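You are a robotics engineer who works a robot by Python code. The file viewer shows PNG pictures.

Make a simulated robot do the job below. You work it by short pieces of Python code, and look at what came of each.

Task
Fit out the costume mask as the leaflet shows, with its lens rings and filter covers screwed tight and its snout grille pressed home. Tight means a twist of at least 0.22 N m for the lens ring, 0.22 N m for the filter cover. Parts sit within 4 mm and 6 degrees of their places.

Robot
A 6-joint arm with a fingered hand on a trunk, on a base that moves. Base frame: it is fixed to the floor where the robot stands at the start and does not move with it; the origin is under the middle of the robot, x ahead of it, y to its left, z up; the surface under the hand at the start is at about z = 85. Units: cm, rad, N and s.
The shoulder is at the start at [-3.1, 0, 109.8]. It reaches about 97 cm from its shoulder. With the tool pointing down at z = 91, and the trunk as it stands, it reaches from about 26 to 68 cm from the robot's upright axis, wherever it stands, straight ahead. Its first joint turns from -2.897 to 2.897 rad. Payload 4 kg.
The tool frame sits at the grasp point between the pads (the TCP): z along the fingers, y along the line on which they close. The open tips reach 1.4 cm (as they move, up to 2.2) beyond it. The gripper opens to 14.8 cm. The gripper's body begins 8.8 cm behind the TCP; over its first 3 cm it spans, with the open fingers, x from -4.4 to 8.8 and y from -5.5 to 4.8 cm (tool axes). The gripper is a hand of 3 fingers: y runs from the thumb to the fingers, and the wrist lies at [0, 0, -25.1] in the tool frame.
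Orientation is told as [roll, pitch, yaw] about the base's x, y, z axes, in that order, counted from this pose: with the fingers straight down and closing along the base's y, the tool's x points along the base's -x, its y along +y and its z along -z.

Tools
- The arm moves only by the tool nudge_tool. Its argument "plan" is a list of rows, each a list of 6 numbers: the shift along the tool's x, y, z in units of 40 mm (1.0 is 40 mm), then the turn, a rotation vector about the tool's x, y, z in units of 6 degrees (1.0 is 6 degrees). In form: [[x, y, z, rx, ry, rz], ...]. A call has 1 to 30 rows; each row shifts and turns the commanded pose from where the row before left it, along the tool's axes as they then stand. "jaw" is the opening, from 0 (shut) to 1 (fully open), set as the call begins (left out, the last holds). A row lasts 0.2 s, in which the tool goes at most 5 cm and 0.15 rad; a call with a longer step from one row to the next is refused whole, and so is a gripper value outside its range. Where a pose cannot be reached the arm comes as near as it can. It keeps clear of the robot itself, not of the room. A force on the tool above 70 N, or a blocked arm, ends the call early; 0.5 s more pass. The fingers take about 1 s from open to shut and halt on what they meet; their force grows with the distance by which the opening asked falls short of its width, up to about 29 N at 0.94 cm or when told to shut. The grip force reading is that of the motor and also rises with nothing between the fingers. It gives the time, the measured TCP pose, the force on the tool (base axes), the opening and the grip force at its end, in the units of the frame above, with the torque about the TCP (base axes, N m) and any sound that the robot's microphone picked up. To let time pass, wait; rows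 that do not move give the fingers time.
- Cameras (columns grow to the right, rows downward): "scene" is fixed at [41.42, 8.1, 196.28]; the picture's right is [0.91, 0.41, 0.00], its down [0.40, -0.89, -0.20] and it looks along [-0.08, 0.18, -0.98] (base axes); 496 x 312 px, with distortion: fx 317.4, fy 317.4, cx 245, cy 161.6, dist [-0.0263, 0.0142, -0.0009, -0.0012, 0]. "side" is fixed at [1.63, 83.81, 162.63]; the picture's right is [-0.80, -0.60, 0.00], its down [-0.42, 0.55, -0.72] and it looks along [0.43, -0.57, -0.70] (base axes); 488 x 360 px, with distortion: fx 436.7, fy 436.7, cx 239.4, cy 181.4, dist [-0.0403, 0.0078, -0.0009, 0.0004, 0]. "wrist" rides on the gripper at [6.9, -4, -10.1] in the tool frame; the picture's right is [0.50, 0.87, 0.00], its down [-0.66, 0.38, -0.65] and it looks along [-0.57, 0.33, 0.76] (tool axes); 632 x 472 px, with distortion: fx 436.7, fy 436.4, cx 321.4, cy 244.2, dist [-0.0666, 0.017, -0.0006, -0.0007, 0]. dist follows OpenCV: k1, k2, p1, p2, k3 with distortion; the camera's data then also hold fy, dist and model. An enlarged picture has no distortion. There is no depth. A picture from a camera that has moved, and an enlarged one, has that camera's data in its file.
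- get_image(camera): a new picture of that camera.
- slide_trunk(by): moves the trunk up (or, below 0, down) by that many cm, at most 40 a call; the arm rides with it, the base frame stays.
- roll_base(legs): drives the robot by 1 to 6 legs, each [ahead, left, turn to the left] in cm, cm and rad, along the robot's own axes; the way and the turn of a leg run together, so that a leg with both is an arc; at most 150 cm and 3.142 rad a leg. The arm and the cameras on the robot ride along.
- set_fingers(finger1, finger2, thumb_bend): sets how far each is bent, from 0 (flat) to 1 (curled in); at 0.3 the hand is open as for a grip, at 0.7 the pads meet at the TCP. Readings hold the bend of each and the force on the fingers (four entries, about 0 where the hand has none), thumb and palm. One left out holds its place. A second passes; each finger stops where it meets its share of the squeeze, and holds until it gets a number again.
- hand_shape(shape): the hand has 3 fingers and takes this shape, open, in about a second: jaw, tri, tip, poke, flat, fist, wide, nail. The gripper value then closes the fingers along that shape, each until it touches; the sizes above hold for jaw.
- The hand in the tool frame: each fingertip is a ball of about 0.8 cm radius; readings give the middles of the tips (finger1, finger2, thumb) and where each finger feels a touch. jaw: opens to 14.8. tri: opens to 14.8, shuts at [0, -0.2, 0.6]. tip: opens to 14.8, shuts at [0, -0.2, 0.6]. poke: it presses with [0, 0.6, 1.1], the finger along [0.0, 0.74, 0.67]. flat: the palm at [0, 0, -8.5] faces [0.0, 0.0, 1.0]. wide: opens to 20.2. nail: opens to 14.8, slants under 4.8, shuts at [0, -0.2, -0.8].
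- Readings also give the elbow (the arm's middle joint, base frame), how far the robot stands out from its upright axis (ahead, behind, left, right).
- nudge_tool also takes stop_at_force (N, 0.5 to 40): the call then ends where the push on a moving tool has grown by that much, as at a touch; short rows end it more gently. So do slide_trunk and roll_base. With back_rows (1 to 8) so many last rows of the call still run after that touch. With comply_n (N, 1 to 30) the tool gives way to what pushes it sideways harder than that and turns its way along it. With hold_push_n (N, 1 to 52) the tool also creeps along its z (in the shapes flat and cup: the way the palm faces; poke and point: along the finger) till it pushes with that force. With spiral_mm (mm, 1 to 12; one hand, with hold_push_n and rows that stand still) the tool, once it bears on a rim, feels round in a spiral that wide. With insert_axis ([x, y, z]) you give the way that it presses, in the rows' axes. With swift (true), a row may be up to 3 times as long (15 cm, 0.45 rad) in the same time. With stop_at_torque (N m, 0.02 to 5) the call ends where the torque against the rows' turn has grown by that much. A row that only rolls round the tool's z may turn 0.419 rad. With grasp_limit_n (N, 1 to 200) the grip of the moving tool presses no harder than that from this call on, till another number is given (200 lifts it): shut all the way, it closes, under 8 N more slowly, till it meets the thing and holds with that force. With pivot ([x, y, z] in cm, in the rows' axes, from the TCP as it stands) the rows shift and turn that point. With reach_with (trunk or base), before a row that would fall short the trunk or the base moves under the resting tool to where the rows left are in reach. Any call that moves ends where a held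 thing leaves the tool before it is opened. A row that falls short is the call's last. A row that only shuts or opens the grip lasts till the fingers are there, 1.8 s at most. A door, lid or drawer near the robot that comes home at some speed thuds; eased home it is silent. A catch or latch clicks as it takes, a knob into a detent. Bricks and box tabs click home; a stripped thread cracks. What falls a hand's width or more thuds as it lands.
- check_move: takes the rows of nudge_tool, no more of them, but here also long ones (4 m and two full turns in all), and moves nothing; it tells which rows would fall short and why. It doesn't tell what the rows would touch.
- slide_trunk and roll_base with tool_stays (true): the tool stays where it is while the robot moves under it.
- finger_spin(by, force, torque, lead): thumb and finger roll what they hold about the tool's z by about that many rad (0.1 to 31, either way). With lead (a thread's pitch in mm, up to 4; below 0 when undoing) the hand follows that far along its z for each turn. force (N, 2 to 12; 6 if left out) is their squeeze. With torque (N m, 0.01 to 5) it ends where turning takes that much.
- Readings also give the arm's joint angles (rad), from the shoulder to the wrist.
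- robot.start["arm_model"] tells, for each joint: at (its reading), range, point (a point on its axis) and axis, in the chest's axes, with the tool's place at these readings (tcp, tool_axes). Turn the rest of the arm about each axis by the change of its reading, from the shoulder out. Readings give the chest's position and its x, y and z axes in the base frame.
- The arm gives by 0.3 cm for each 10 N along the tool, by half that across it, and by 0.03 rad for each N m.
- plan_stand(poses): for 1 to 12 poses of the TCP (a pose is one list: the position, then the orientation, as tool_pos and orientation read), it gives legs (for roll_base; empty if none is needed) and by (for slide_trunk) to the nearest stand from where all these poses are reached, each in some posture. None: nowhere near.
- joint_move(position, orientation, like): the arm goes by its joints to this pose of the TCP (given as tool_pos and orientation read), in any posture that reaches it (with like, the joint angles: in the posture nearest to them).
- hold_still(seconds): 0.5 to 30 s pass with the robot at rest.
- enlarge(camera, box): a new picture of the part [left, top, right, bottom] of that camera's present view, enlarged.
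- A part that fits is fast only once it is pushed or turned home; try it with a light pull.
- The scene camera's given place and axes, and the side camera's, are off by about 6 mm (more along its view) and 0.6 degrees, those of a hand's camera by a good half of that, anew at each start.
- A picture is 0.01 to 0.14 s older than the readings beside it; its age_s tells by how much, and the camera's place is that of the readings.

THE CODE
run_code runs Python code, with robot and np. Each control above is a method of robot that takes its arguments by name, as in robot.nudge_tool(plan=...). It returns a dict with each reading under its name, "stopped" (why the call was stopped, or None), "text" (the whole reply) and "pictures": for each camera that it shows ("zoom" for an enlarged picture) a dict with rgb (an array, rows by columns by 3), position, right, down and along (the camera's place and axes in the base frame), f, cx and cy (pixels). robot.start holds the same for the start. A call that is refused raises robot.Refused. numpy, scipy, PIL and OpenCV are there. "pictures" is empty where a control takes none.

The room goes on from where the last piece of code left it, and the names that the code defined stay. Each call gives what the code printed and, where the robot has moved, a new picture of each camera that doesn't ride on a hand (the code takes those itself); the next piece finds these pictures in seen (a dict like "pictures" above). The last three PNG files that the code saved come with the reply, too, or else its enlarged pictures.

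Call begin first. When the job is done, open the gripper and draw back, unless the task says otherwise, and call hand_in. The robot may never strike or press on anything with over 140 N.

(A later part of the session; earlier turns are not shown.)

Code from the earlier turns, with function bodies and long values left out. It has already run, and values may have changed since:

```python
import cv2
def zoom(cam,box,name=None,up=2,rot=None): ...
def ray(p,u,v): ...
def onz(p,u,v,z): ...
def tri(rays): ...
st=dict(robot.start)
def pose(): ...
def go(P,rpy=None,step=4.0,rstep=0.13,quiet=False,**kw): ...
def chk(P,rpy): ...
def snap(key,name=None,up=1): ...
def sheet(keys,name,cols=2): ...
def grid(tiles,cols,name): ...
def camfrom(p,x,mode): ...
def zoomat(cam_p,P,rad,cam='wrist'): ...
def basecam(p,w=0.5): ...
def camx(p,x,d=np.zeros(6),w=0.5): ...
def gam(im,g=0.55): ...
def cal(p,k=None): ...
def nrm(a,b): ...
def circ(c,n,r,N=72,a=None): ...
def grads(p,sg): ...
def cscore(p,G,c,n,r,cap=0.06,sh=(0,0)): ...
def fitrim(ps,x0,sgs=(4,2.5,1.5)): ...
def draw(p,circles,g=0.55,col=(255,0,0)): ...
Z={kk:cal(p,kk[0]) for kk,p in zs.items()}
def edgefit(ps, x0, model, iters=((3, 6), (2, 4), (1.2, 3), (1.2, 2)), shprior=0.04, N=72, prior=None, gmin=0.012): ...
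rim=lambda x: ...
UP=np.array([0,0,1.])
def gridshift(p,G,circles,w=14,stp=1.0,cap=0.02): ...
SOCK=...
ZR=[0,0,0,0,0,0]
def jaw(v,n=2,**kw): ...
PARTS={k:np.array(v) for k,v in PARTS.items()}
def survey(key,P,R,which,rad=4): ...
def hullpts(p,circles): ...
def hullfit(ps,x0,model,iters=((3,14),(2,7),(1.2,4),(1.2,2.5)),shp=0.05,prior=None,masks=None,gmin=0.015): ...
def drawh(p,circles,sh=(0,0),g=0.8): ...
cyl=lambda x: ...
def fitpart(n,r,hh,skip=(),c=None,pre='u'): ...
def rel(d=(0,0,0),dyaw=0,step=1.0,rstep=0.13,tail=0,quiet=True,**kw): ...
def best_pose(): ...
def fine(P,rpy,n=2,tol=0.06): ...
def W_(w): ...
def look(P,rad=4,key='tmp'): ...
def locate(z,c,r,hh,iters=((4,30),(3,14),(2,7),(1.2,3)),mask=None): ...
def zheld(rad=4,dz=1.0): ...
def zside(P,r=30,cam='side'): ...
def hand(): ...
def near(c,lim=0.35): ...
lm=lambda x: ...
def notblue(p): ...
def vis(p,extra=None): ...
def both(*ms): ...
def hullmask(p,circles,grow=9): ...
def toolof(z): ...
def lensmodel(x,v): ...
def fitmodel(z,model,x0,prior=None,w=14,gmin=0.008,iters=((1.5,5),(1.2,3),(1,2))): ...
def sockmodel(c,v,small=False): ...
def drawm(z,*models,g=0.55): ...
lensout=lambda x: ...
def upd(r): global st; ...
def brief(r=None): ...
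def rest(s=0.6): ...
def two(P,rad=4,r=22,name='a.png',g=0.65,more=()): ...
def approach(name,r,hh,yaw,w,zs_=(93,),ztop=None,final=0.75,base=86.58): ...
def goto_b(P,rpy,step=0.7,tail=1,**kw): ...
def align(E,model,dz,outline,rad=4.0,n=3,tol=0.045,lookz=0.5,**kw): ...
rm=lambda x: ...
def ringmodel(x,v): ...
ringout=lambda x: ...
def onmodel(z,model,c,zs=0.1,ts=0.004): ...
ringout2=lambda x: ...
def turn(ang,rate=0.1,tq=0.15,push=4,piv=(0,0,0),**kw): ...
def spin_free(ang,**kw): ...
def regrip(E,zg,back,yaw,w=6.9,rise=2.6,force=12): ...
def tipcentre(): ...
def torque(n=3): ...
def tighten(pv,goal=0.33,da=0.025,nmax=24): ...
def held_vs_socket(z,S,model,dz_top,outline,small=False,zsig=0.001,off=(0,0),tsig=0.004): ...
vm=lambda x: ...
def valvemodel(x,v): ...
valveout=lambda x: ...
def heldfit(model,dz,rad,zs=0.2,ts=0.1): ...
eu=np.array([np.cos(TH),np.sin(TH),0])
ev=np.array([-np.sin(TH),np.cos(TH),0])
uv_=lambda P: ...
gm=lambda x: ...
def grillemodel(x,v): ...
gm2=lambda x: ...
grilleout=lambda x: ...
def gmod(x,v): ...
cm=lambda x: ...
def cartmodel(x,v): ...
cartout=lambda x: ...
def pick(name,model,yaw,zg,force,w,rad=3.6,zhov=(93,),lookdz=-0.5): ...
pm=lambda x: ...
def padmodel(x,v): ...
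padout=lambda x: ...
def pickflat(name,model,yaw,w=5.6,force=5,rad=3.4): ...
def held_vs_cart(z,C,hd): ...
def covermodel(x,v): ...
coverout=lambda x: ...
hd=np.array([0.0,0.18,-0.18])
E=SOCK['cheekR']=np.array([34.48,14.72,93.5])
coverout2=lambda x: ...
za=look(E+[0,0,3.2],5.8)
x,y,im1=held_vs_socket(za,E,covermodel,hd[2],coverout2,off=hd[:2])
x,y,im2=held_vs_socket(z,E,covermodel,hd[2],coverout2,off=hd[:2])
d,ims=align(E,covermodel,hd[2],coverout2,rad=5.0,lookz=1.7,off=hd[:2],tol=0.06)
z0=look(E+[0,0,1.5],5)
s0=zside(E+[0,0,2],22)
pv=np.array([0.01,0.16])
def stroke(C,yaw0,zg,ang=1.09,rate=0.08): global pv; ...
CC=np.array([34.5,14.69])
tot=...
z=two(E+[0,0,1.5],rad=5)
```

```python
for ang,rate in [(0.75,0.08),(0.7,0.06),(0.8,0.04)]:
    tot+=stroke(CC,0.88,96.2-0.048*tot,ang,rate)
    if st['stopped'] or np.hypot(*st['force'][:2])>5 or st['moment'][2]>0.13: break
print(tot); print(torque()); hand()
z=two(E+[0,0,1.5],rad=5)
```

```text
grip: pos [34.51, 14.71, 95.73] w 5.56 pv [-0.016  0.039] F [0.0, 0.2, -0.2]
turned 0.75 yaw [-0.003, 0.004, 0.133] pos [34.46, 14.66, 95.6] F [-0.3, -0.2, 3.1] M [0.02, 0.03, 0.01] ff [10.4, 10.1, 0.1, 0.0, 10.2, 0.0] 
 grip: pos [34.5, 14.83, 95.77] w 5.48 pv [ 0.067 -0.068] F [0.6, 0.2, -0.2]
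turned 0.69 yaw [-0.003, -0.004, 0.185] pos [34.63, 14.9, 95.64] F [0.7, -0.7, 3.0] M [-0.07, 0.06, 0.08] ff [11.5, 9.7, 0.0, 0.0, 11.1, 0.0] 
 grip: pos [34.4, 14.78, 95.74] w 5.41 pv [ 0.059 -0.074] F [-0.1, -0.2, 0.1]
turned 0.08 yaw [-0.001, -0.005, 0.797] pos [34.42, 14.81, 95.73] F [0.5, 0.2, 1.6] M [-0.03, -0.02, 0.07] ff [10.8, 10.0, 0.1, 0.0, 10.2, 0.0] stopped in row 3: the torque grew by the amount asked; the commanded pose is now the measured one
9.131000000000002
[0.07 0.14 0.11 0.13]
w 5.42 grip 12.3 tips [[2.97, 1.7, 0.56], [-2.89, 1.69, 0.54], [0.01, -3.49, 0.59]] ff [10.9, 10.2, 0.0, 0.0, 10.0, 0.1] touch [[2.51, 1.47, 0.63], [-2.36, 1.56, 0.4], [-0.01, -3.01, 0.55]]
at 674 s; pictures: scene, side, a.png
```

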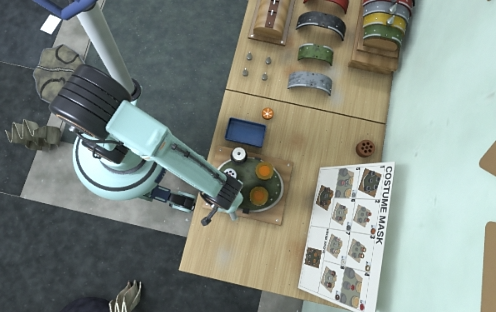

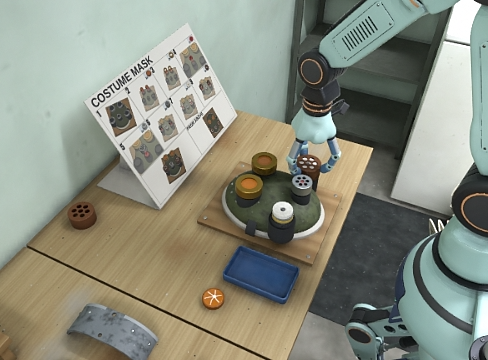

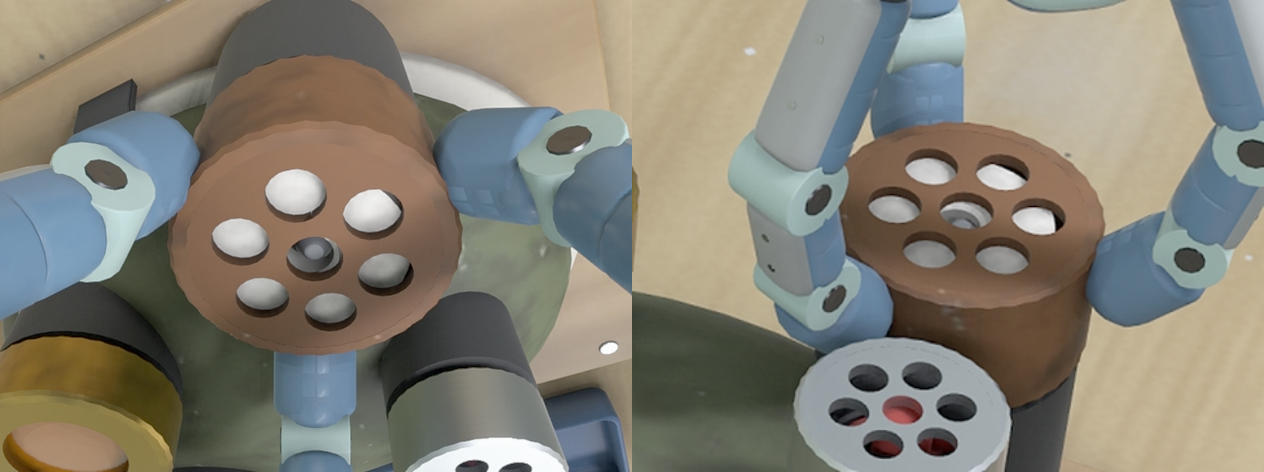

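```python
tot+=tighten(pv,goal=0.335); hand()
jaw(W_(6.6),n=3); rest(); rel((0,0,3.2),step=0.6)
z1=look(E+[0,0,1.5],5); x,e,im0=onmodel(z1,covermodel,np.array([34.5,14.69,95.85]),0.1,0.05); print('cover R',x,e)
rel((0,0,6),step=1.5)
grid([im0,cv2.resize(gam(zside(E+[0,0,2],22)['rgb'],.7),(632,472))],2,'a.png')
```

```text
0.025 [0.18 0.14 0.18] yaw 0.778 F [-1.1, -0.2, 0.6] 
0.050 [0.16 0.15 0.18] yaw 0.753 F [-0.6, -0.6, -0.2] 
0.075 [0.21 0.19 0.17] yaw 0.733 F [0.2, 0.5, 0.3] 
0.100 [0.21 0.18 0.16] yaw 0.703 F [-0.1, 1.1, -0.9] 
0.125 [0.26 0.2  0.23] yaw 0.677 F [0.4, -0.4, -0.2] 
0.150 [0.23 0.22 0.21] yaw 0.657 F [0.4, 0.1, 0.0] 
0.175 [0.22 0.28 0.22] yaw 0.631 F [-0.8, -1.4, -0.3] 
0.200 [0.31 0.29 0.27] yaw 0.603 F [-1.2, -1.4, 0.2] 
0.225 [0.35 0.3  0.29] yaw 0.582 F [-0.2, -0.4, 0.0] 
0.250 [0.33 0.34 0.33] yaw 0.555 F [0.1, -1.0, 0.0] 
0.275 [0.33 0.37 0.33] yaw 0.532 F [-0.6, -0.2, 0.6] 
w 5.48 grip 12.1 tips [[3.02, 1.68, 0.48], [-2.91, 1.78, 0.5], [-0.01, -3.48, 0.51]] ff [10.0, 10.3, 0.0, 0.1, 9.8, 0.1] touch [[2.5, 1.47, 0.55], [-2.35, 1.5, 0.52], [0.03, -2.95, 0.6]]
rest pos [34.51, 14.76, 95.78] meanF [-0.05, -0.02, -0.33] M [0.0, 0.0, -0.03]
cover R [34.501 14.677 95.832  0.004  0.006] 0.5329636906850616
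at 695 s; pictures: scene, side, a.png
```

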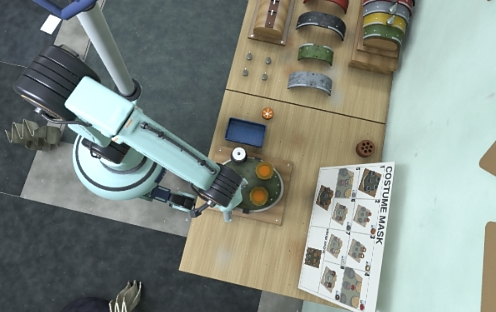

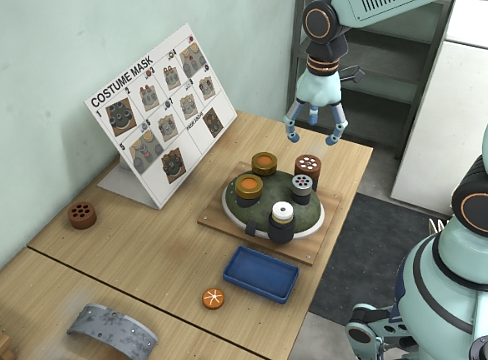

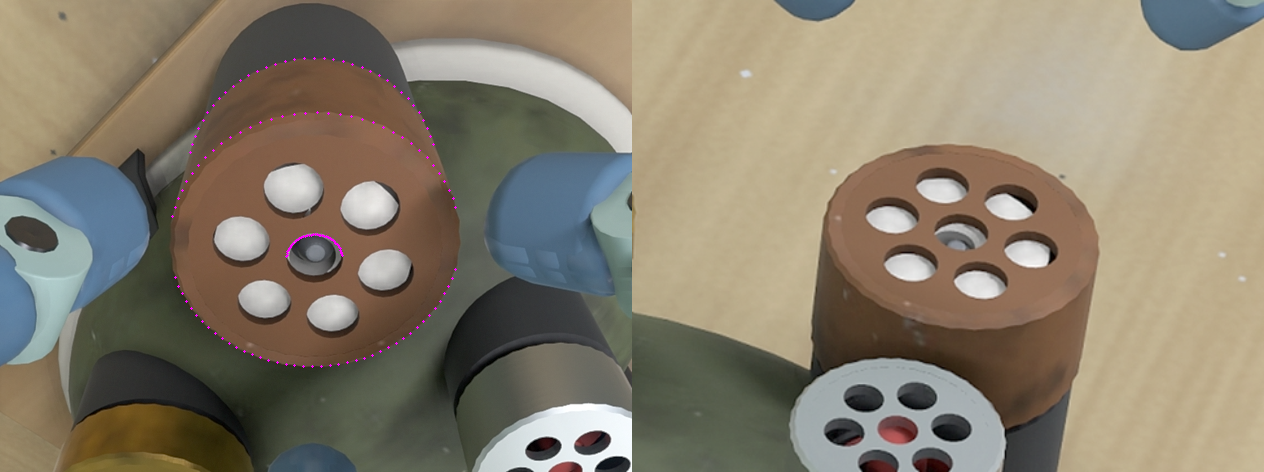

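```python
a=Z[('w0','coverL')]; b=Z[('w1','coverL')]
print('wall foot',[uv_(onz(a,*q,84.95)) for q in [(0,299),(300,322),(630,350)]],[uv_(onz(b,*q,84.95)) for q in [(290,470),(590,176)]])
print('cover',uv_(PARTS['coverL']),'leaflet corner',uv_(np.array([59.39,39.55,85])))
go((38,15,110),(0,0,-0.5),step=3,quiet=True)
r=upd(robot.roll_base(legs=[[3,21,0]])); brief(); print(st['robot x, y, heading'],uv_(np.r_[st['robot x, y, heading'][:2],0]))
r=upd(robot.slide_trunk(by=6)); print(r['text'])
C=PARTS['coverL']
for zz in (88,92): print(chk((C[0],C[1],zz),(0,0,-1.38)).split('\n')[0])
zoom('side',[290,170,488,360],'a.png')
```

```text
wall foot [(87.2, 31.8, 85.0), (87.2, 38.0, 85.0), (87.2, 45.1, 85.0)] [(87.4, 29.3, 85.0), (87.3, 39.4, 85.0)]
cover (80.4, 37.6, 88.1) leaflet corner (66.0, 27.2, 85.0)
t 699.1 pos [36.82, 36.21, 109.82] ori [0.004, 0.001, -0.503] F [0.8, -0.5, -0.5] M [0.02, -0.01, 0.01] w 6.62 grip 0.0 stop 
[-0.45, 38.28, 0.2] (7.0, 37.6, 0.0)
time_s: 700.4
tool_pos: [36.72, 36.38, 115.56]
orientation: [0.001, 0.002, -0.502]
force: [1.3, 0.1, 0.7]
moment: [0.01, -0.03, -0.02]
width: 6.62
grip_force: 0.1
shape: tri
bend: [0.52, 0.53, 0.52]
finger forces: [0.1, 0.0, 0.0, 0.1, 0.0, 0.1]
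fingertips: [[3.53, 1.98, 0.59], [-3.55, 2.03, 0.62], [0.0, -4.04, 0.51]]
joint angles: [0.257, -0.024, 0.0, 2.004, 0.024, 1.087, -1.141]
elbow: [4.54, 38.66, 153.4]
trunk travel left (down, up): [-31.0, 0.7]
robot x, y, heading: [-0.43, 38.32, 0.2]
stands out: [43.5, 26.0, 33.4, 26.0]
chest position: [-4.32, 37.45, 116.55]
chest axes: [[0.9778, 0.1935, -0.0807], [-0.1942, 0.981, 0.0001], [0.0792, 0.0156, 0.9967]]
would fall short: row 5 (row 5: the arm is stretched; short by 2.3 cm and 0.035 rad; no clear posture reaches the last pose from here; it does with the base 10.0 cm ahead and 0.0 to the left; it does with the tool turned by [0.436, -0.297, 0.0] rad about the base axes; with reach_with the robot looks for a place from which the rows are in reach)
would fall short: row 5 (row 5: the arm is stretched; short by 2.2 cm and 0.035 rad; no clear posture reaches the last pose from here; it does with the base 10.0 cm ahead and 0.0 to the left; it does with the tool turned by [0.436, -0.297, 0.0] rad about the base axes; with reach_with the robot looks for a place from which the rows are in reach)
at 700 s; pictures: scene, side, a.png
```

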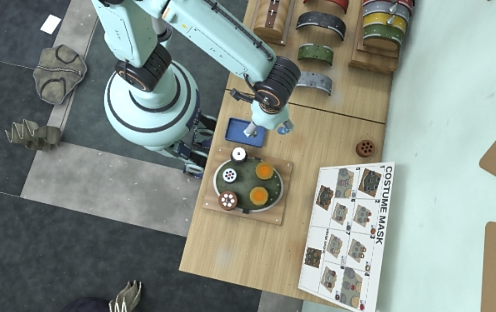

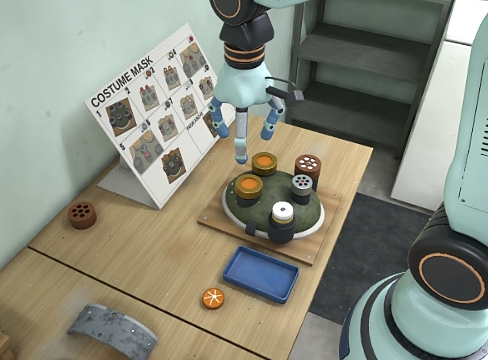

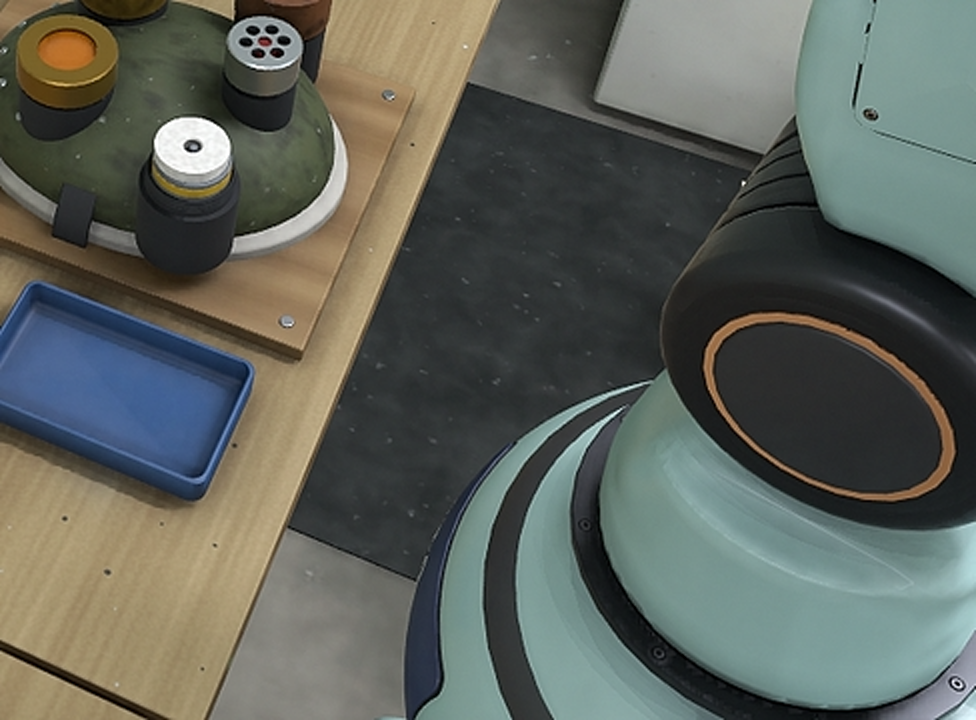

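```python
zb=zoom('scene',[150,60,260,160],'b.png')
def B(u,v,z): return u*eu+v*ev+np.array([0,0,z])
go(B(42,38,106),(0,0,-1.9),step=3,quiet=True)
go(B(40,36,106),(0,0,-3.45),step=3,quiet=True); pa=cal(snap('b1'))
go(B(38,48,104),(0,0,-2.9),step=3,quiet=True); pb=cal(snap('b2'))
sheet(['b1','b2'],'a.png')
```

```text
at 707 s; pictures: scene, side, b.png, a.png
```

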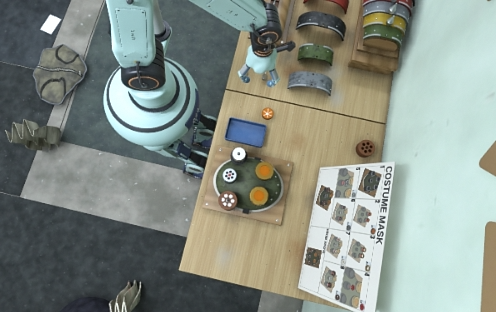

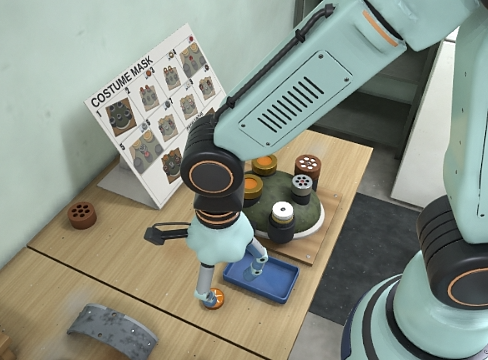

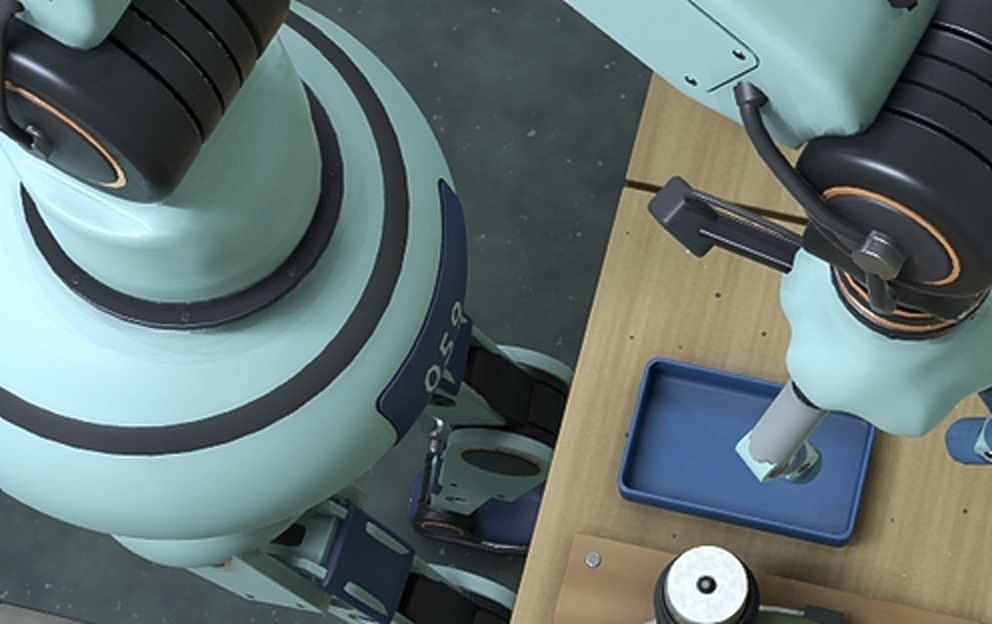

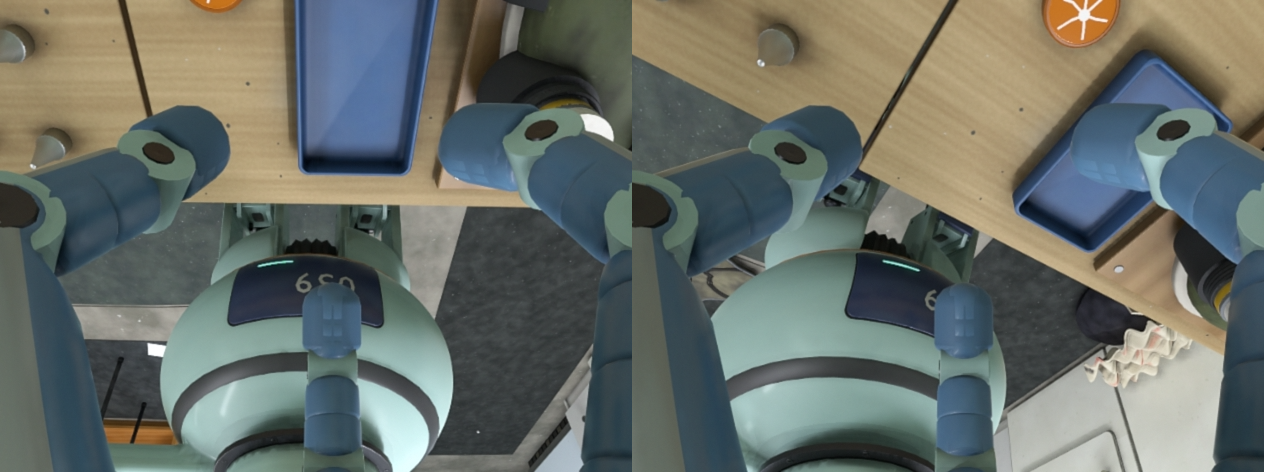

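```python
for a,b in [((259,265),(884-632,262)),((292,262),(919-632,270)),((229,323),(847-632,315)),((303,285),(931-632,300))]:
    P,e=tri([ray(pa,*a),ray(pb,*b)]); print(uv_(P),np.round(e,2))
print([uv_(onz(pa,*q,85)) for q in [(250,204),(400,206)]])
```

```text
(16.5, 42.5, 83.3) [0.05 0.05]
(17.2, 39.1, 83.3) [0.1 0.1]
(15.5, 44.6, 90.1) [0.04 0.04]
(17.6, 37.9, 86.9) [0.1 0.1]
[(25.5, 42.4, 85.0), (25.5, 29.4, 85.0)]
at 707 s; pictures: none, as the robot has not moved
```

```python
go(B(50,42,106),(0,0,-1.38),step=3,quiet=True,jaw=W_(7.3))
r=upd(robot.roll_base(legs=[[4.2,0,0]])); brief(); print(st['robot x, y, heading'],uv_(np.r_[st['robot x, y, heading'][:2],0]),st['trunk travel left (down, up)'])
for zz in (88,92,96): print(chk((C[0],C[1],zz),(0,0,-1.38)).split('\n')[0])
print(robot.start['arm_model']['point'])
```

```text
t 711.7 pos [44.69, 51.85, 106.11] ori [0.003, 0.004, -1.378] F [0.0, 0.0, 1.2] M [-0.01, -0.04, -0.02] w 7.31 grip 0.1 stop 
[3.73, 39.14, 0.196] (11.3, 37.7, 0.0) [-31.0, 0.7]
every row is in reach
every row is in reach
every row is in reach
[[3.0, 0.0, -16.75], [3.0, 0.0, 0.0], [3.92, -0.07, 11.19], [9.84, -0.55, 37.0], [21.29, -1.46, 39.18], [44.48, -3.32, 35.8], [45.56, -3.32, 28.88]]
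at 712 s; pictures: scene, side
```

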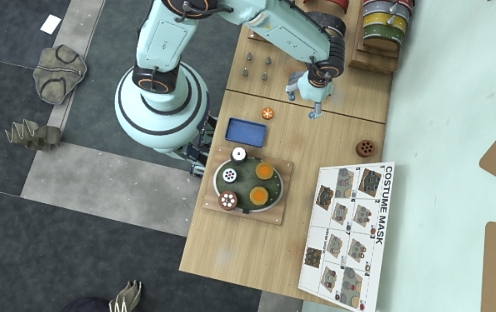

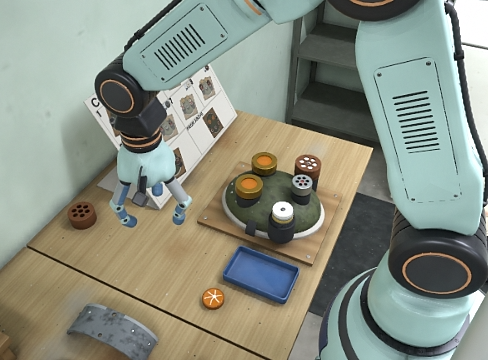

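```python
def ahead():
    b=np.r_[st['robot x, y, heading'][:2],0]; return round(float(b@eu+st['stands out'][0]),1), uv_(pose()[0]), st['stands out']
print(ahead())
go(B(68,40,98),(0,0,-1.38),step=2,quiet=True); print(ahead())
go(B(74,38.5,94),(0,0,-1.38),step=1,quiet=True); print(ahead(),st['joint angles'])
snap('x','a.png',2)
zoom('scene',[320,80,420,190],'b.png')
zoom('side',[20,60,180,240],'c.png')
```

```text
(58.9, (53.9, 42.2, 106.1), [47.6, 26.0, 33.4, 26.0])
(72.9, (68.2, 40.0, 97.9), [61.6, 26.0, 33.4, 26.0])
(78.8, (74.0, 38.5, 93.9), [67.5, 26.0, 33.4, 26.0]) [-0.012, 0.871, 0.0, 1.199, 0.003, 0.99, 0.012]
at 716 s; pictures: scene, side, a.png, b.png, c.png
```

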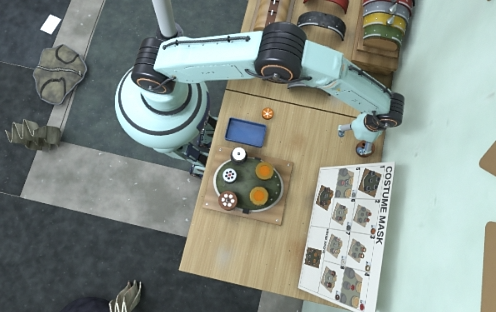

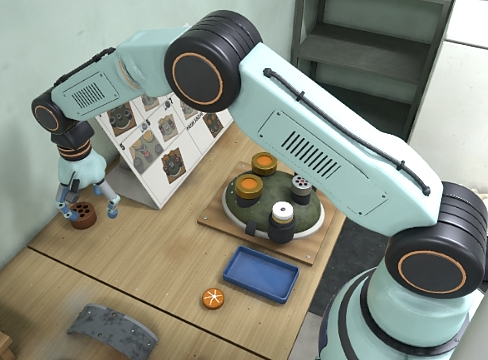

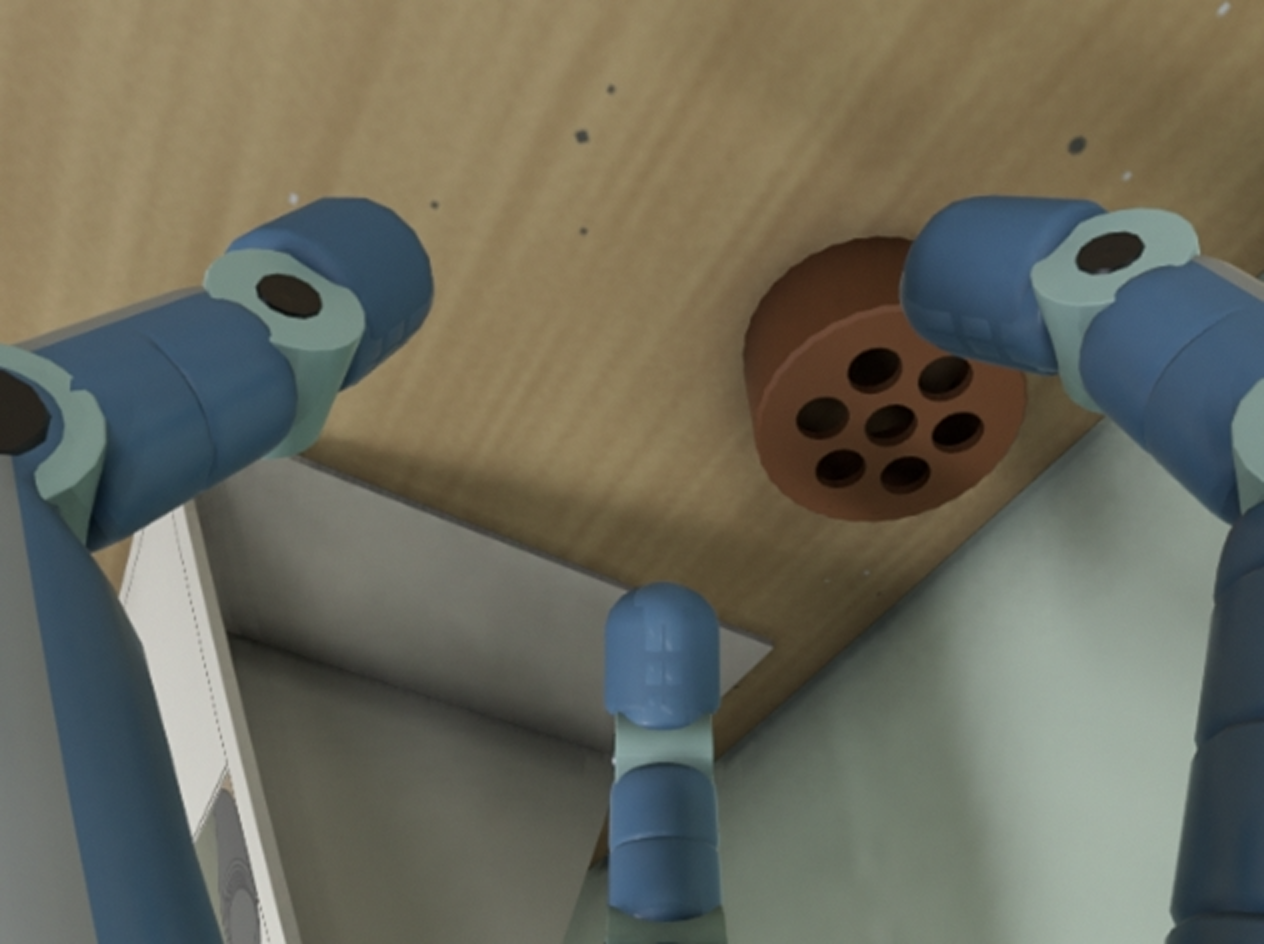

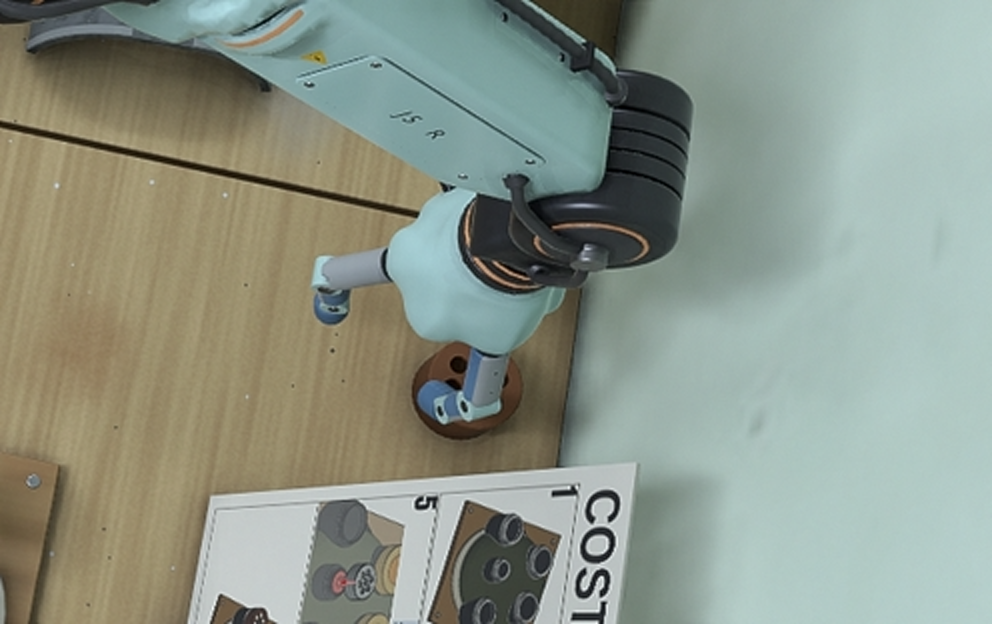

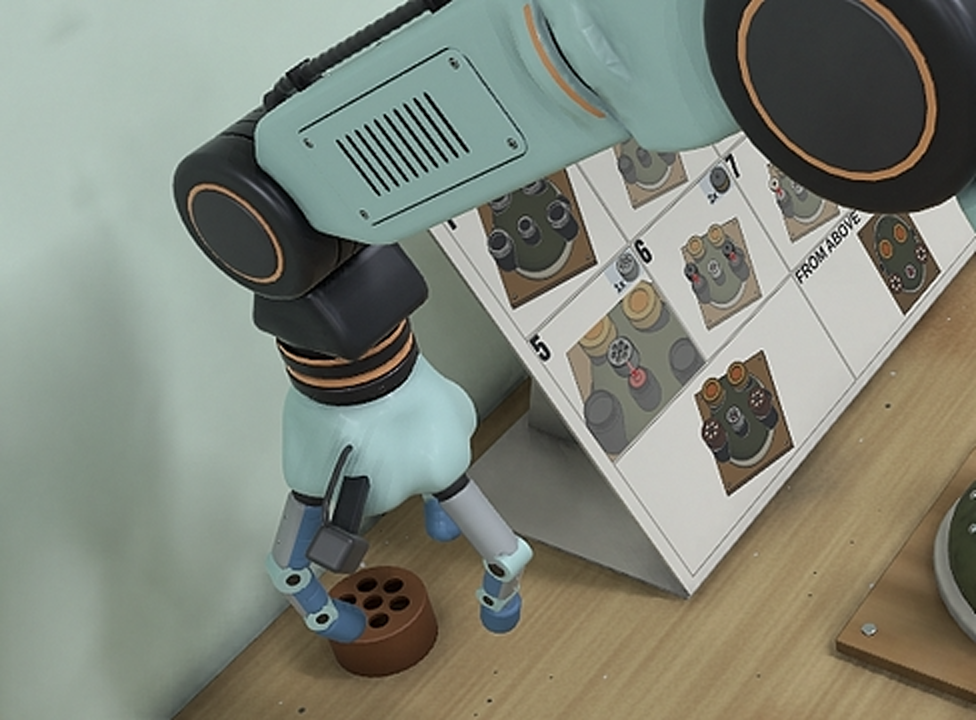

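```python
z=look(C+[0,0,-0.9],4.8); x,e,im=onmodel(z,covermodel,np.r_[C[:2],88.1],0.001); print(x,e)
assert np.linalg.norm(x[:2]-C[:2])<0.4
PARTS['coverL']=np.r_[(x[:2]+C[:2])/2,88.1]; C=PARTS['coverL']
r=go((C[0],C[1],92.5),(0,0,-1.38),step=0.6,stop_at_force=4); assert not r['stopped']; print(ahead())
ims=pick('coverL',covermodel,-1.38,88.1,12,7.3,rad=4.8,zhov=(92,),lookdz=-0.9)
hd,im=heldfit(covermodel,-0.1,5,0.1,0.03); print(tipcentre())
grid(ims+[im],2,'a.png')
```

```text
[71.436 52.659 88.1    0.004 -0.002] 0.2664402893705686
t 719.1 pos [71.45, 52.32, 92.5] ori [-0.001, 0.003, -1.38] F [1.3, 0.1, 0.2] M [-0.01, 0.0, -0.01] w 7.31 grip 0.1 stop 
(85.2, (80.3, 37.4, 92.5), [73.9, 26.0, 33.4, 26.0])
[71.413 52.543 88.1    0.001  0.   ] 0.48537680931287974 7.31
[71.425 52.504 88.1    0.002 -0.001] 0.2742209389847407 [71.502 52.52  88.256]
t 724.3 pos [71.36, 52.52, 88.11] ori [-0.005, -0.002, -1.377] F [-0.1, 0.5, 0.2] M [0.02, 0.03, -0.01] w 5.57 grip 11.7 stop 
w 5.57 grip 11.7 tips [[3.01, 1.71, 0.51], [-3.07, 1.74, 0.51], [0.03, -3.5, 0.57]] ff [9.7, 9.6, 0.0, 0.0, 9.5, 0.1] touch [[2.45, 1.48, 0.55], [-2.63, 1.41, 0.53], [0.07, -2.9, 0.49]]
w 5.57 grip 11.6 tips [[3.01, 1.71, 0.51], [-3.05, 1.66, 0.52], [0.03, -3.5, 0.57]] ff [9.6, 9.9, 0.0, 0.0, 9.7, 0.0] touch [[2.56, 1.53, 0.44], [-2.62, 1.44, 0.43], [0.05, -2.86, 0.47]]
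held [ 0.004  0.009 -0.017] tilt [0.    0.002] e 0.31
[-0.006 -0.022]
at 725 s; pictures: scene, side, a.png
```

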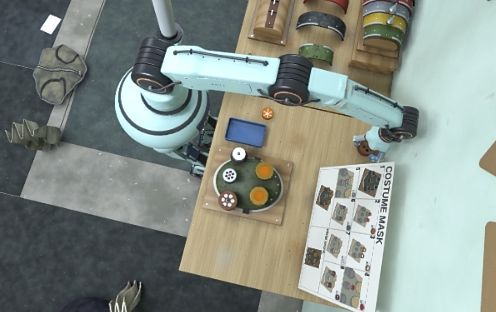

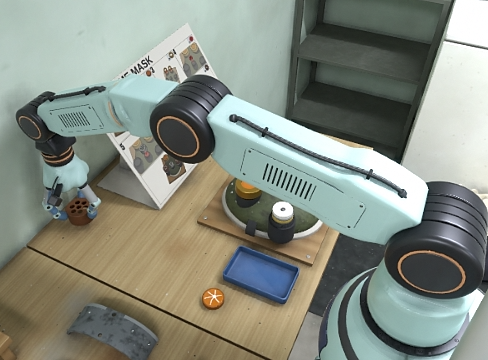

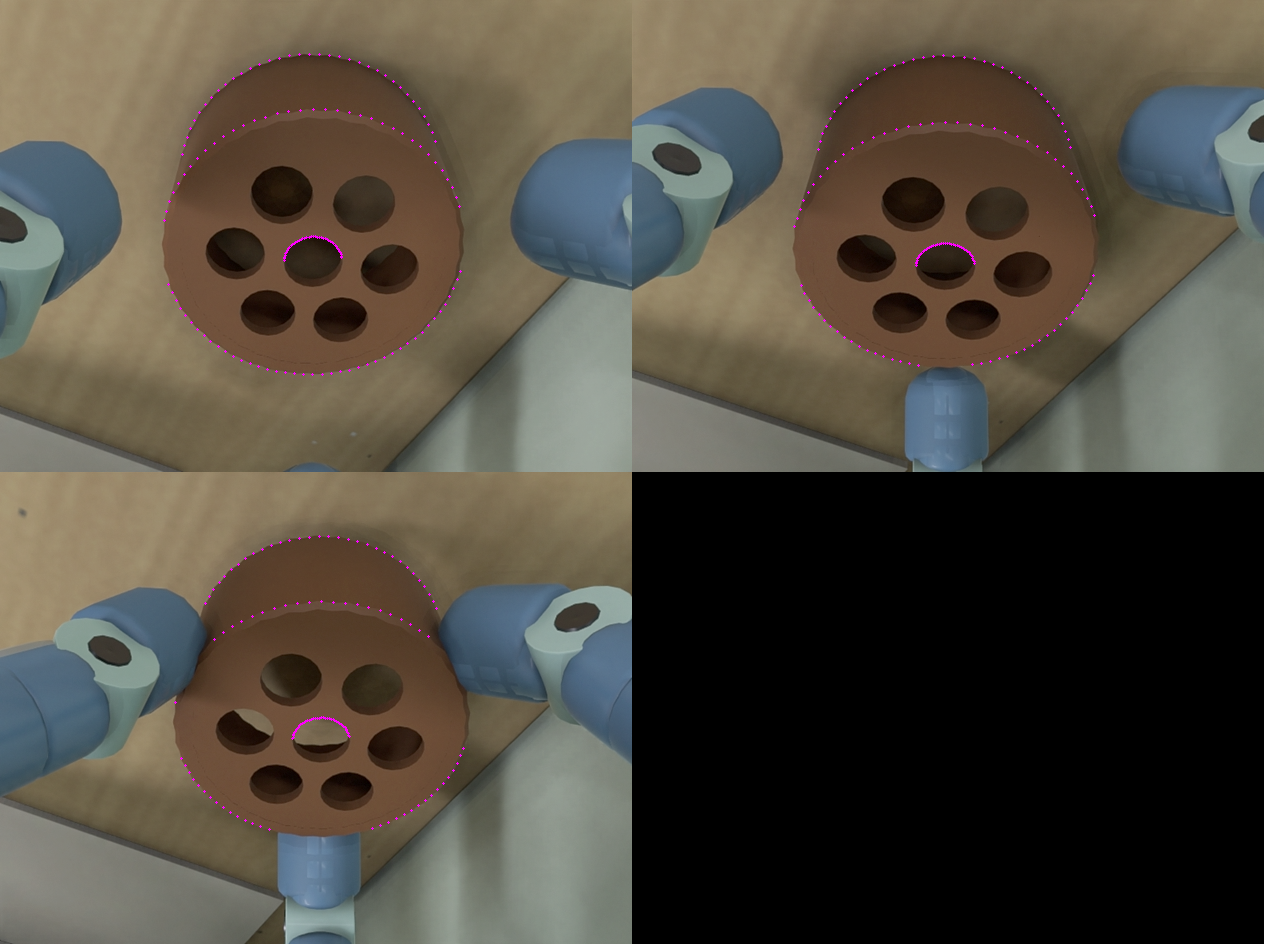

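```python
go(B(74,39,93),step=1.2,quiet=True)
go(B(56,40,104),step=2,quiet=True)
r=upd(robot.roll_base(legs=[[-8,0,0],[0,-9,0]])); brief(); print(st['robot x, y, heading'],uv_(np.r_[st['robot x, y, heading'][:2],0]))
rel((0,0,6),step=2)
r=upd(robot.slide_trunk(by=-6)); brief(); hand()
E=SOCK['cheekL']=np.array([31.42,30.06,93.5])
go((E[0],E[1],102.3),(0,0,-0.455),step=2,quiet=True); hand()
hd,im=heldfit(covermodel,-0.05,5,0.1,0.03); print(tipcentre())
za=look(E+[0,0,3.2],5.8); x,y,im1=held_vs_socket(za,E,covermodel,hd[2],coverout2,off=hd[:2])
grid([im,im1],2,'a.png')
```

```text
t 731.9 pos [40.96, 39.61, 103.9] ori [-0.003, 0.002, -1.375] F [-0.3, -0.4, 1.1] M [0.04, -0.02, 0.0] w 5.57 grip 11.6 stop 
[-2.15, 28.4, 0.192] (3.4, 28.3, 0.0)
t 734.3 pos [41.02, 40.02, 103.94] ori [-0.005, 0.0, -1.375] F [0.2, 0.1, -0.2] M [-0.01, -0.02, 0.01] w 5.57 grip 11.6 stop 
w 5.57 grip 11.6 tips [[3.01, 1.71, 0.51], [-3.05, 1.66, 0.52], [0.03, -3.5, 0.57]] ff [9.7, 9.8, 0.0, 0.0, 9.6, 0.0] touch [[2.56, 1.53, 0.54], [-2.63, 1.42, 0.54], [0.14, -2.85, 0.48]]
w 5.57 grip 12.0 tips [[3.01, 1.71, 0.51], [-3.05, 1.66, 0.52], [0.03, -3.5, 0.57]] ff [9.7, 9.9, 0.1, 0.1, 9.6, 0.0] touch [[2.45, 1.52, 0.49], [-2.53, 1.35, 0.5], [0.05, -2.91, 0.55]]
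held [ 0.023  0.002 -0.04 ] tilt [-0.004  0.003] e 0.34
[-0.006 -0.022]
held [ 31.258  29.956 102.365  -0.003   0.001] tool [ 0.021 -0.001 -0.04 ] e 0.50 | socket vs map [0.055 0.039 0.   ] e 0.58 0.26 | move [0.217 0.143]
at 736 s; pictures: scene, side, a.png
```

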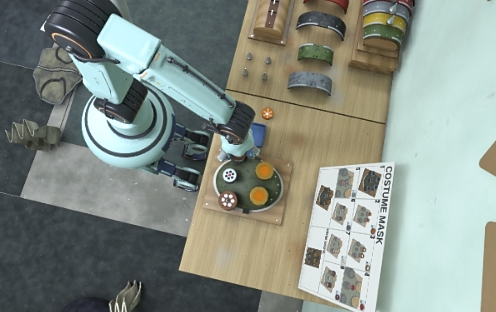

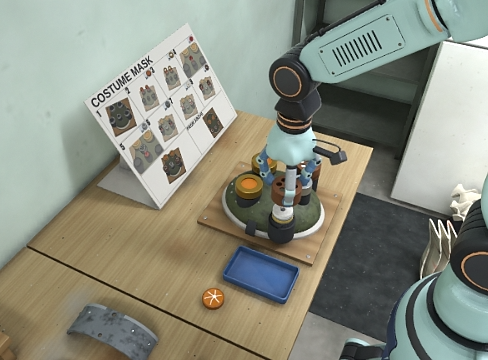

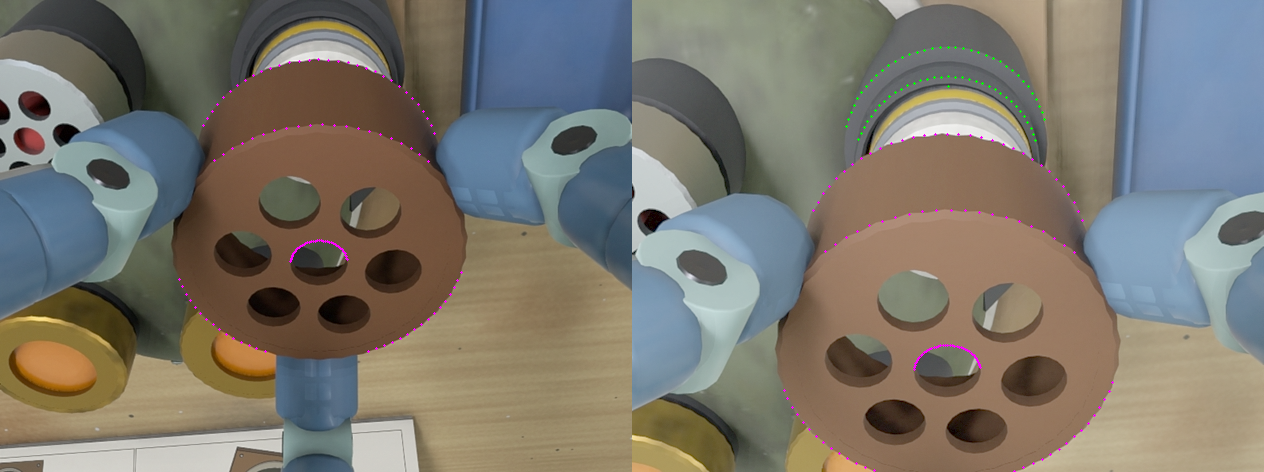

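```python
d=(y-x[:3])[:2]
rel((d[0],d[1],-3.3),step=0.7,tail=1)
z=look(E+[0,0,2.4],5.3); x,y,im2=held_vs_socket(z,E,covermodel,hd[2],coverout2,off=hd[:2])
d=(y-x[:3])[:2]; assert np.linalg.norm(d)<0.3
rel((d[0],d[1],0),tail=1)
r=rel((0,0,97.4-best_pose()[0][2]),step=0.25,stop_at_force=3.5); assert not r['stopped']
d,ims=align(E,covermodel,hd[2],coverout2,rad=5.0,lookz=1.7,off=hd[:2],tol=0.06)
assert np.linalg.norm(d)<0.13
rel((d[0]*.5,d[1]*.5,-1.7),step=0.1,stop_at_force=3.5,quiet=False); rest(); hand()
z=two(E+[0,0,1.5],rad=5,more=[im2]+ims[-1:])
```

```text
held [31.555 30.249 98.907 -0.004 -0.003] tool [ 0.007 -0.036 -0.04 ] e 0.50 | socket vs map [-0.073  0.071 -0.   ] e 0.71 0.28 | move [-0.207 -0.118]
held [31.354 30.025 97.524 -0.003 -0.004] tool [ 0.01  -0.045 -0.039] e 0.52 | socket vs map [ 0.007 -0.014  0.   ] e 0.12 0.10 | move [0.073 0.021]
held [31.343 30.023 97.529 -0.004 -0.004] tool [ 0.01  -0.047 -0.039] e 0.50 | socket vs map [-0.018 -0.03   0.   ] e 0.18 0.11 | move [0.059 0.007]
t 743.9 pos [31.42, 30.12, 96.23] ori [-0.005, -0.005, -0.455] F [-0.5, 0.2, -2.7] M [-0.05, 0.0, -0.02] w 5.55 grip 12.3 stop stopped in row 15: the force on the tool changed by as much as was asked; the commanded po
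rest pos [31.42, 30.12, 96.23] meanF [-0.59, 0.22, -2.55] M [-0.01, 0.06, -0.01]
w 5.55 grip 12.1 tips [[2.93, 1.62, 0.52], [-3.05, 1.66, 0.52], [0.03, -3.5, 0.57]] ff [10.0, 9.0, 0.1, 0.0, 9.9, 0.0] touch [[2.45, 1.35, 0.45], [-2.64, 1.42, 0.53], [0.15, -2.96, 0.56]]
at 745 s; pictures: scene, side, a.png
```

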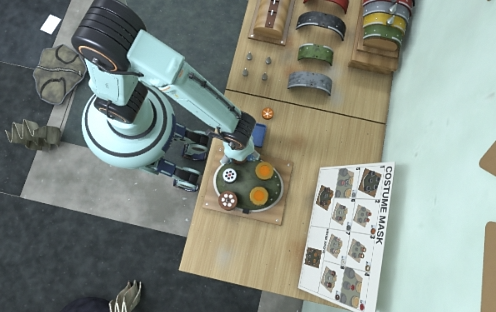

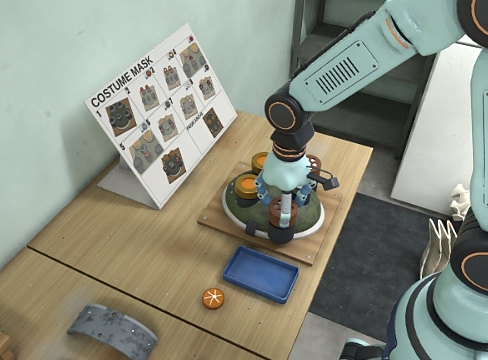

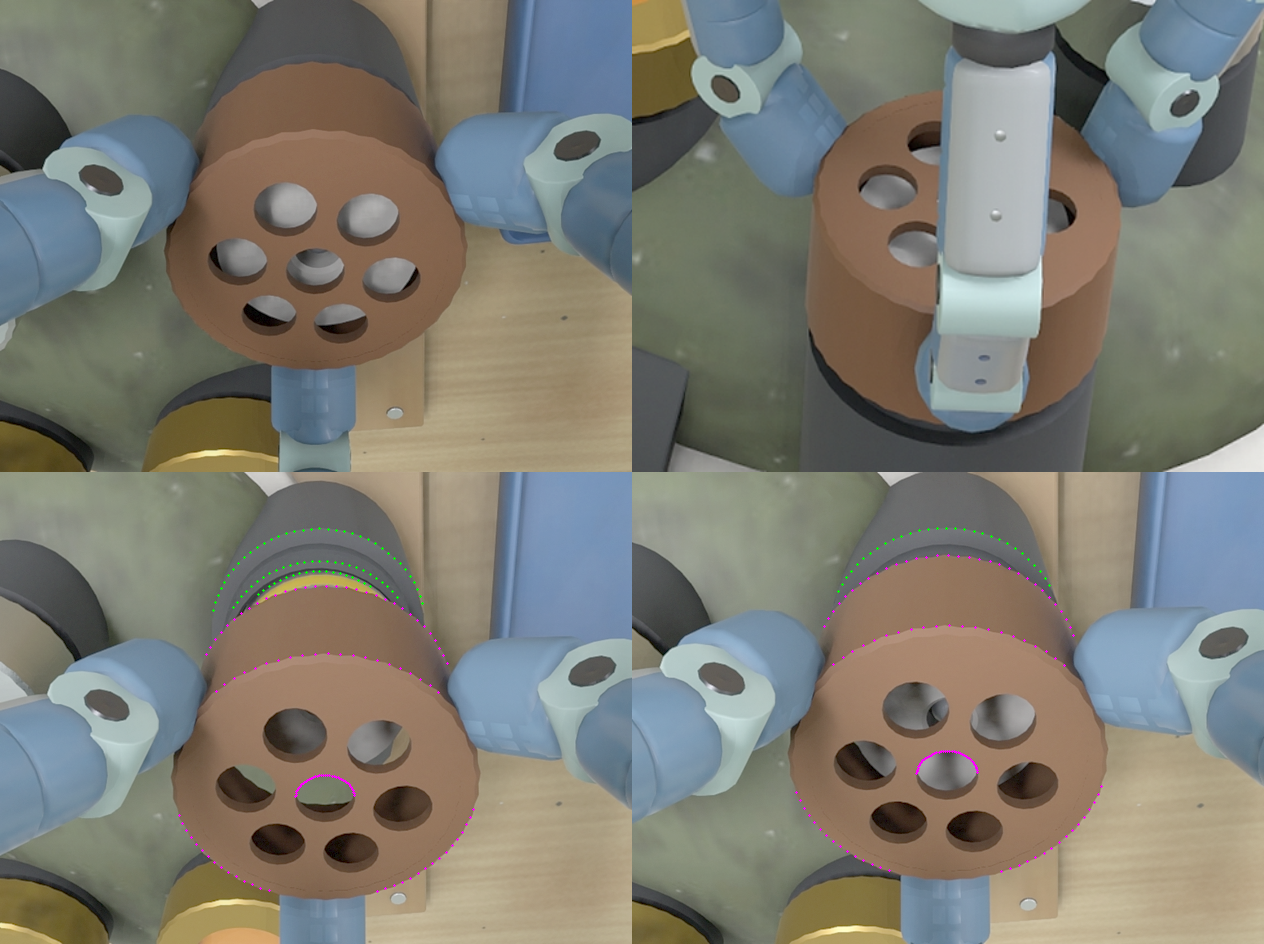

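```python
pv=np.array([0.0,-0.04]); CC=np.array([31.42,30.07])
tot=turn(1.08,rate=0.08,push=3,tq=0.13,piv=(pv[0],pv[1],0))
if not st['stopped'] and np.hypot(*st['force'][:2])<5:
  for ang,rate in [(1.08,0.08)]*6+[(0.75,0.08),(0.65,0.06),(0.8,0.04)]:
    tot+=stroke(CC,-0.46,96.25-0.048*tot,ang,rate)
    if st['stopped'] or np.hypot(*st['force'][:2])>5 or st['moment'][2]>0.13: break
print(tot); print(torque()); hand()
z=two(E+[0,0,1.5],rad=5)
```

```text
turned 1.08 yaw [-0.001, 0.0, -1.534] pos [31.46, 29.97, 96.08] F [0.3, -0.6, 2.4] M [0.0, 0.07, 0.07] ff [10.2, 10.1, 0.0, 0.0, 11.4, 0.0] 
 grip: pos [31.39, 30.04, 96.25] w 5.35 pv [-0.166  0.082] F [1.2, -0.7, -1.1]
turned 1.08 yaw [0.006, 0.0, -1.544] pos [31.55, 30.2, 96.15] F [0.2, -0.6, 3.2] M [0.0, -0.02, 0.04] ff [10.5, 11.7, 0.1, 0.0, 11.5, 0.0] 
 grip: pos [31.61, 29.92, 95.98] w 5.44 pv [ 0.035 -0.155] F [0.3, -0.6, 0.7]
turned 1.07 yaw [0.0, -0.005, -1.535] pos [31.43, 29.88, 96.01] F [-1.3, 2.8, 2.6] M [0.03, -0.01, 0.05] ff [12.1, 10.3, 0.0, 0.0, 10.8, 0.0] 
 grip: pos [31.33, 30.06, 95.93] w 5.44 pv [0.003 0.014] F [0.4, -0.1, 0.0]
turned 1.08 yaw [-0.001, -0.001, -1.541] pos [31.48, 29.93, 95.76] F [-1.1, 0.4, 1.9] M [0.0, 0.05, 0.06] ff [10.7, 11.5, 0.0, 0.0, 11.3, 0.0] 
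 grip: pos [31.43, 30.19, 96.12] w 5.49 pv [-0.094 -0.037] F [0.7, 0.8, 0.0]
turned 1.08 yaw [0.001, 0.001, -1.537] pos [31.51, 29.95, 95.97] F [0.4, 0.0, 2.9] M [-0.08, -0.02, 0.06] ff [10.3, 11.6, 0.1, 0.0, 9.6, 0.0] 
 grip: pos [31.41, 30.02, 96.01] w 5.49 pv [-0.07   0.001] F [0.6, 0.7, -0.4]
turned 1.08 yaw [0.004, 0.005, -1.543] pos [31.46, 29.92, 95.96] F [1.0, 0.1, 2.2] M [-0.03, 0.03, 0.01] ff [10.5, 11.2, 0.0, 0.0, 11.0, 0.0] 
 grip: pos [31.4, 30.04, 95.76] w 5.4 pv [-0.059 -0.051] F [0.3, -0.2, 0.5]
turned 1.08 yaw [-0.004, -0.004, -1.54] pos [31.51, 30.13, 95.81] F [0.2, 0.6, 3.0] M [0.03, 0.04, 0.0] ff [10.6, 11.0, 0.1, 0.0, 11.3, 0.0] 
 grip: pos [31.52, 29.99, 95.72] w 5.42 pv [-0.029 -0.002] F [-0.1, -0.4, 0.0]
turned 0.74 yaw [-0.006, -0.001, -1.211] pos [31.42, 30.05, 95.63] F [-2.1, -1.2, 2.6] M [0.0, 0.04, -0.02] ff [10.4, 10.0, 0.0, 0.0, 12.4, 0.0] 
 grip: pos [31.28, 29.95, 95.79] w 5.59 pv [-0.181  0.024] F [-0.9, -1.1, 0.9]
turned 0.65 yaw [0.004, 0.0, -1.113] pos [31.4, 30.19, 95.68] F [-0.2, -1.0, 3.4] M [-0.03, 0.0, 0.1] ff [10.4, 10.6, 0.1, 0.0, 10.5, 0.1] 
 grip: pos [31.26, 30.06, 95.77] w 5.58 pv [-0.116 -0.21 ] F [-0.5, 0.2, -0.1]
turned 0.12 yaw [-0.006, 0.003, -0.577] pos [31.45, 30.26, 95.73] F [-0.3, 0.4, 0.2] M [-0.01, -0.02, 0.14] ff [10.7, 10.3, 0.0, 0.1, 10.5, 0.1] stopped in row 4: the torque grew by the amount asked; the commanded pose is now the measured one
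9.058
[0.14 0.14 0.13 0.16]
w 5.6 grip 11.6 tips [[2.8, 1.66, 0.5], [-2.94, 1.82, 0.49], [0.06, -3.48, 0.56]] ff [10.5, 10.3, 0.0, 0.0, 10.1, 0.0] touch [[2.24, 1.46, 0.5], [-2.59, 1.51, 0.5], [0.14, -3.03, 0.48]]
at 819 s; pictures: scene, side, a.png
```

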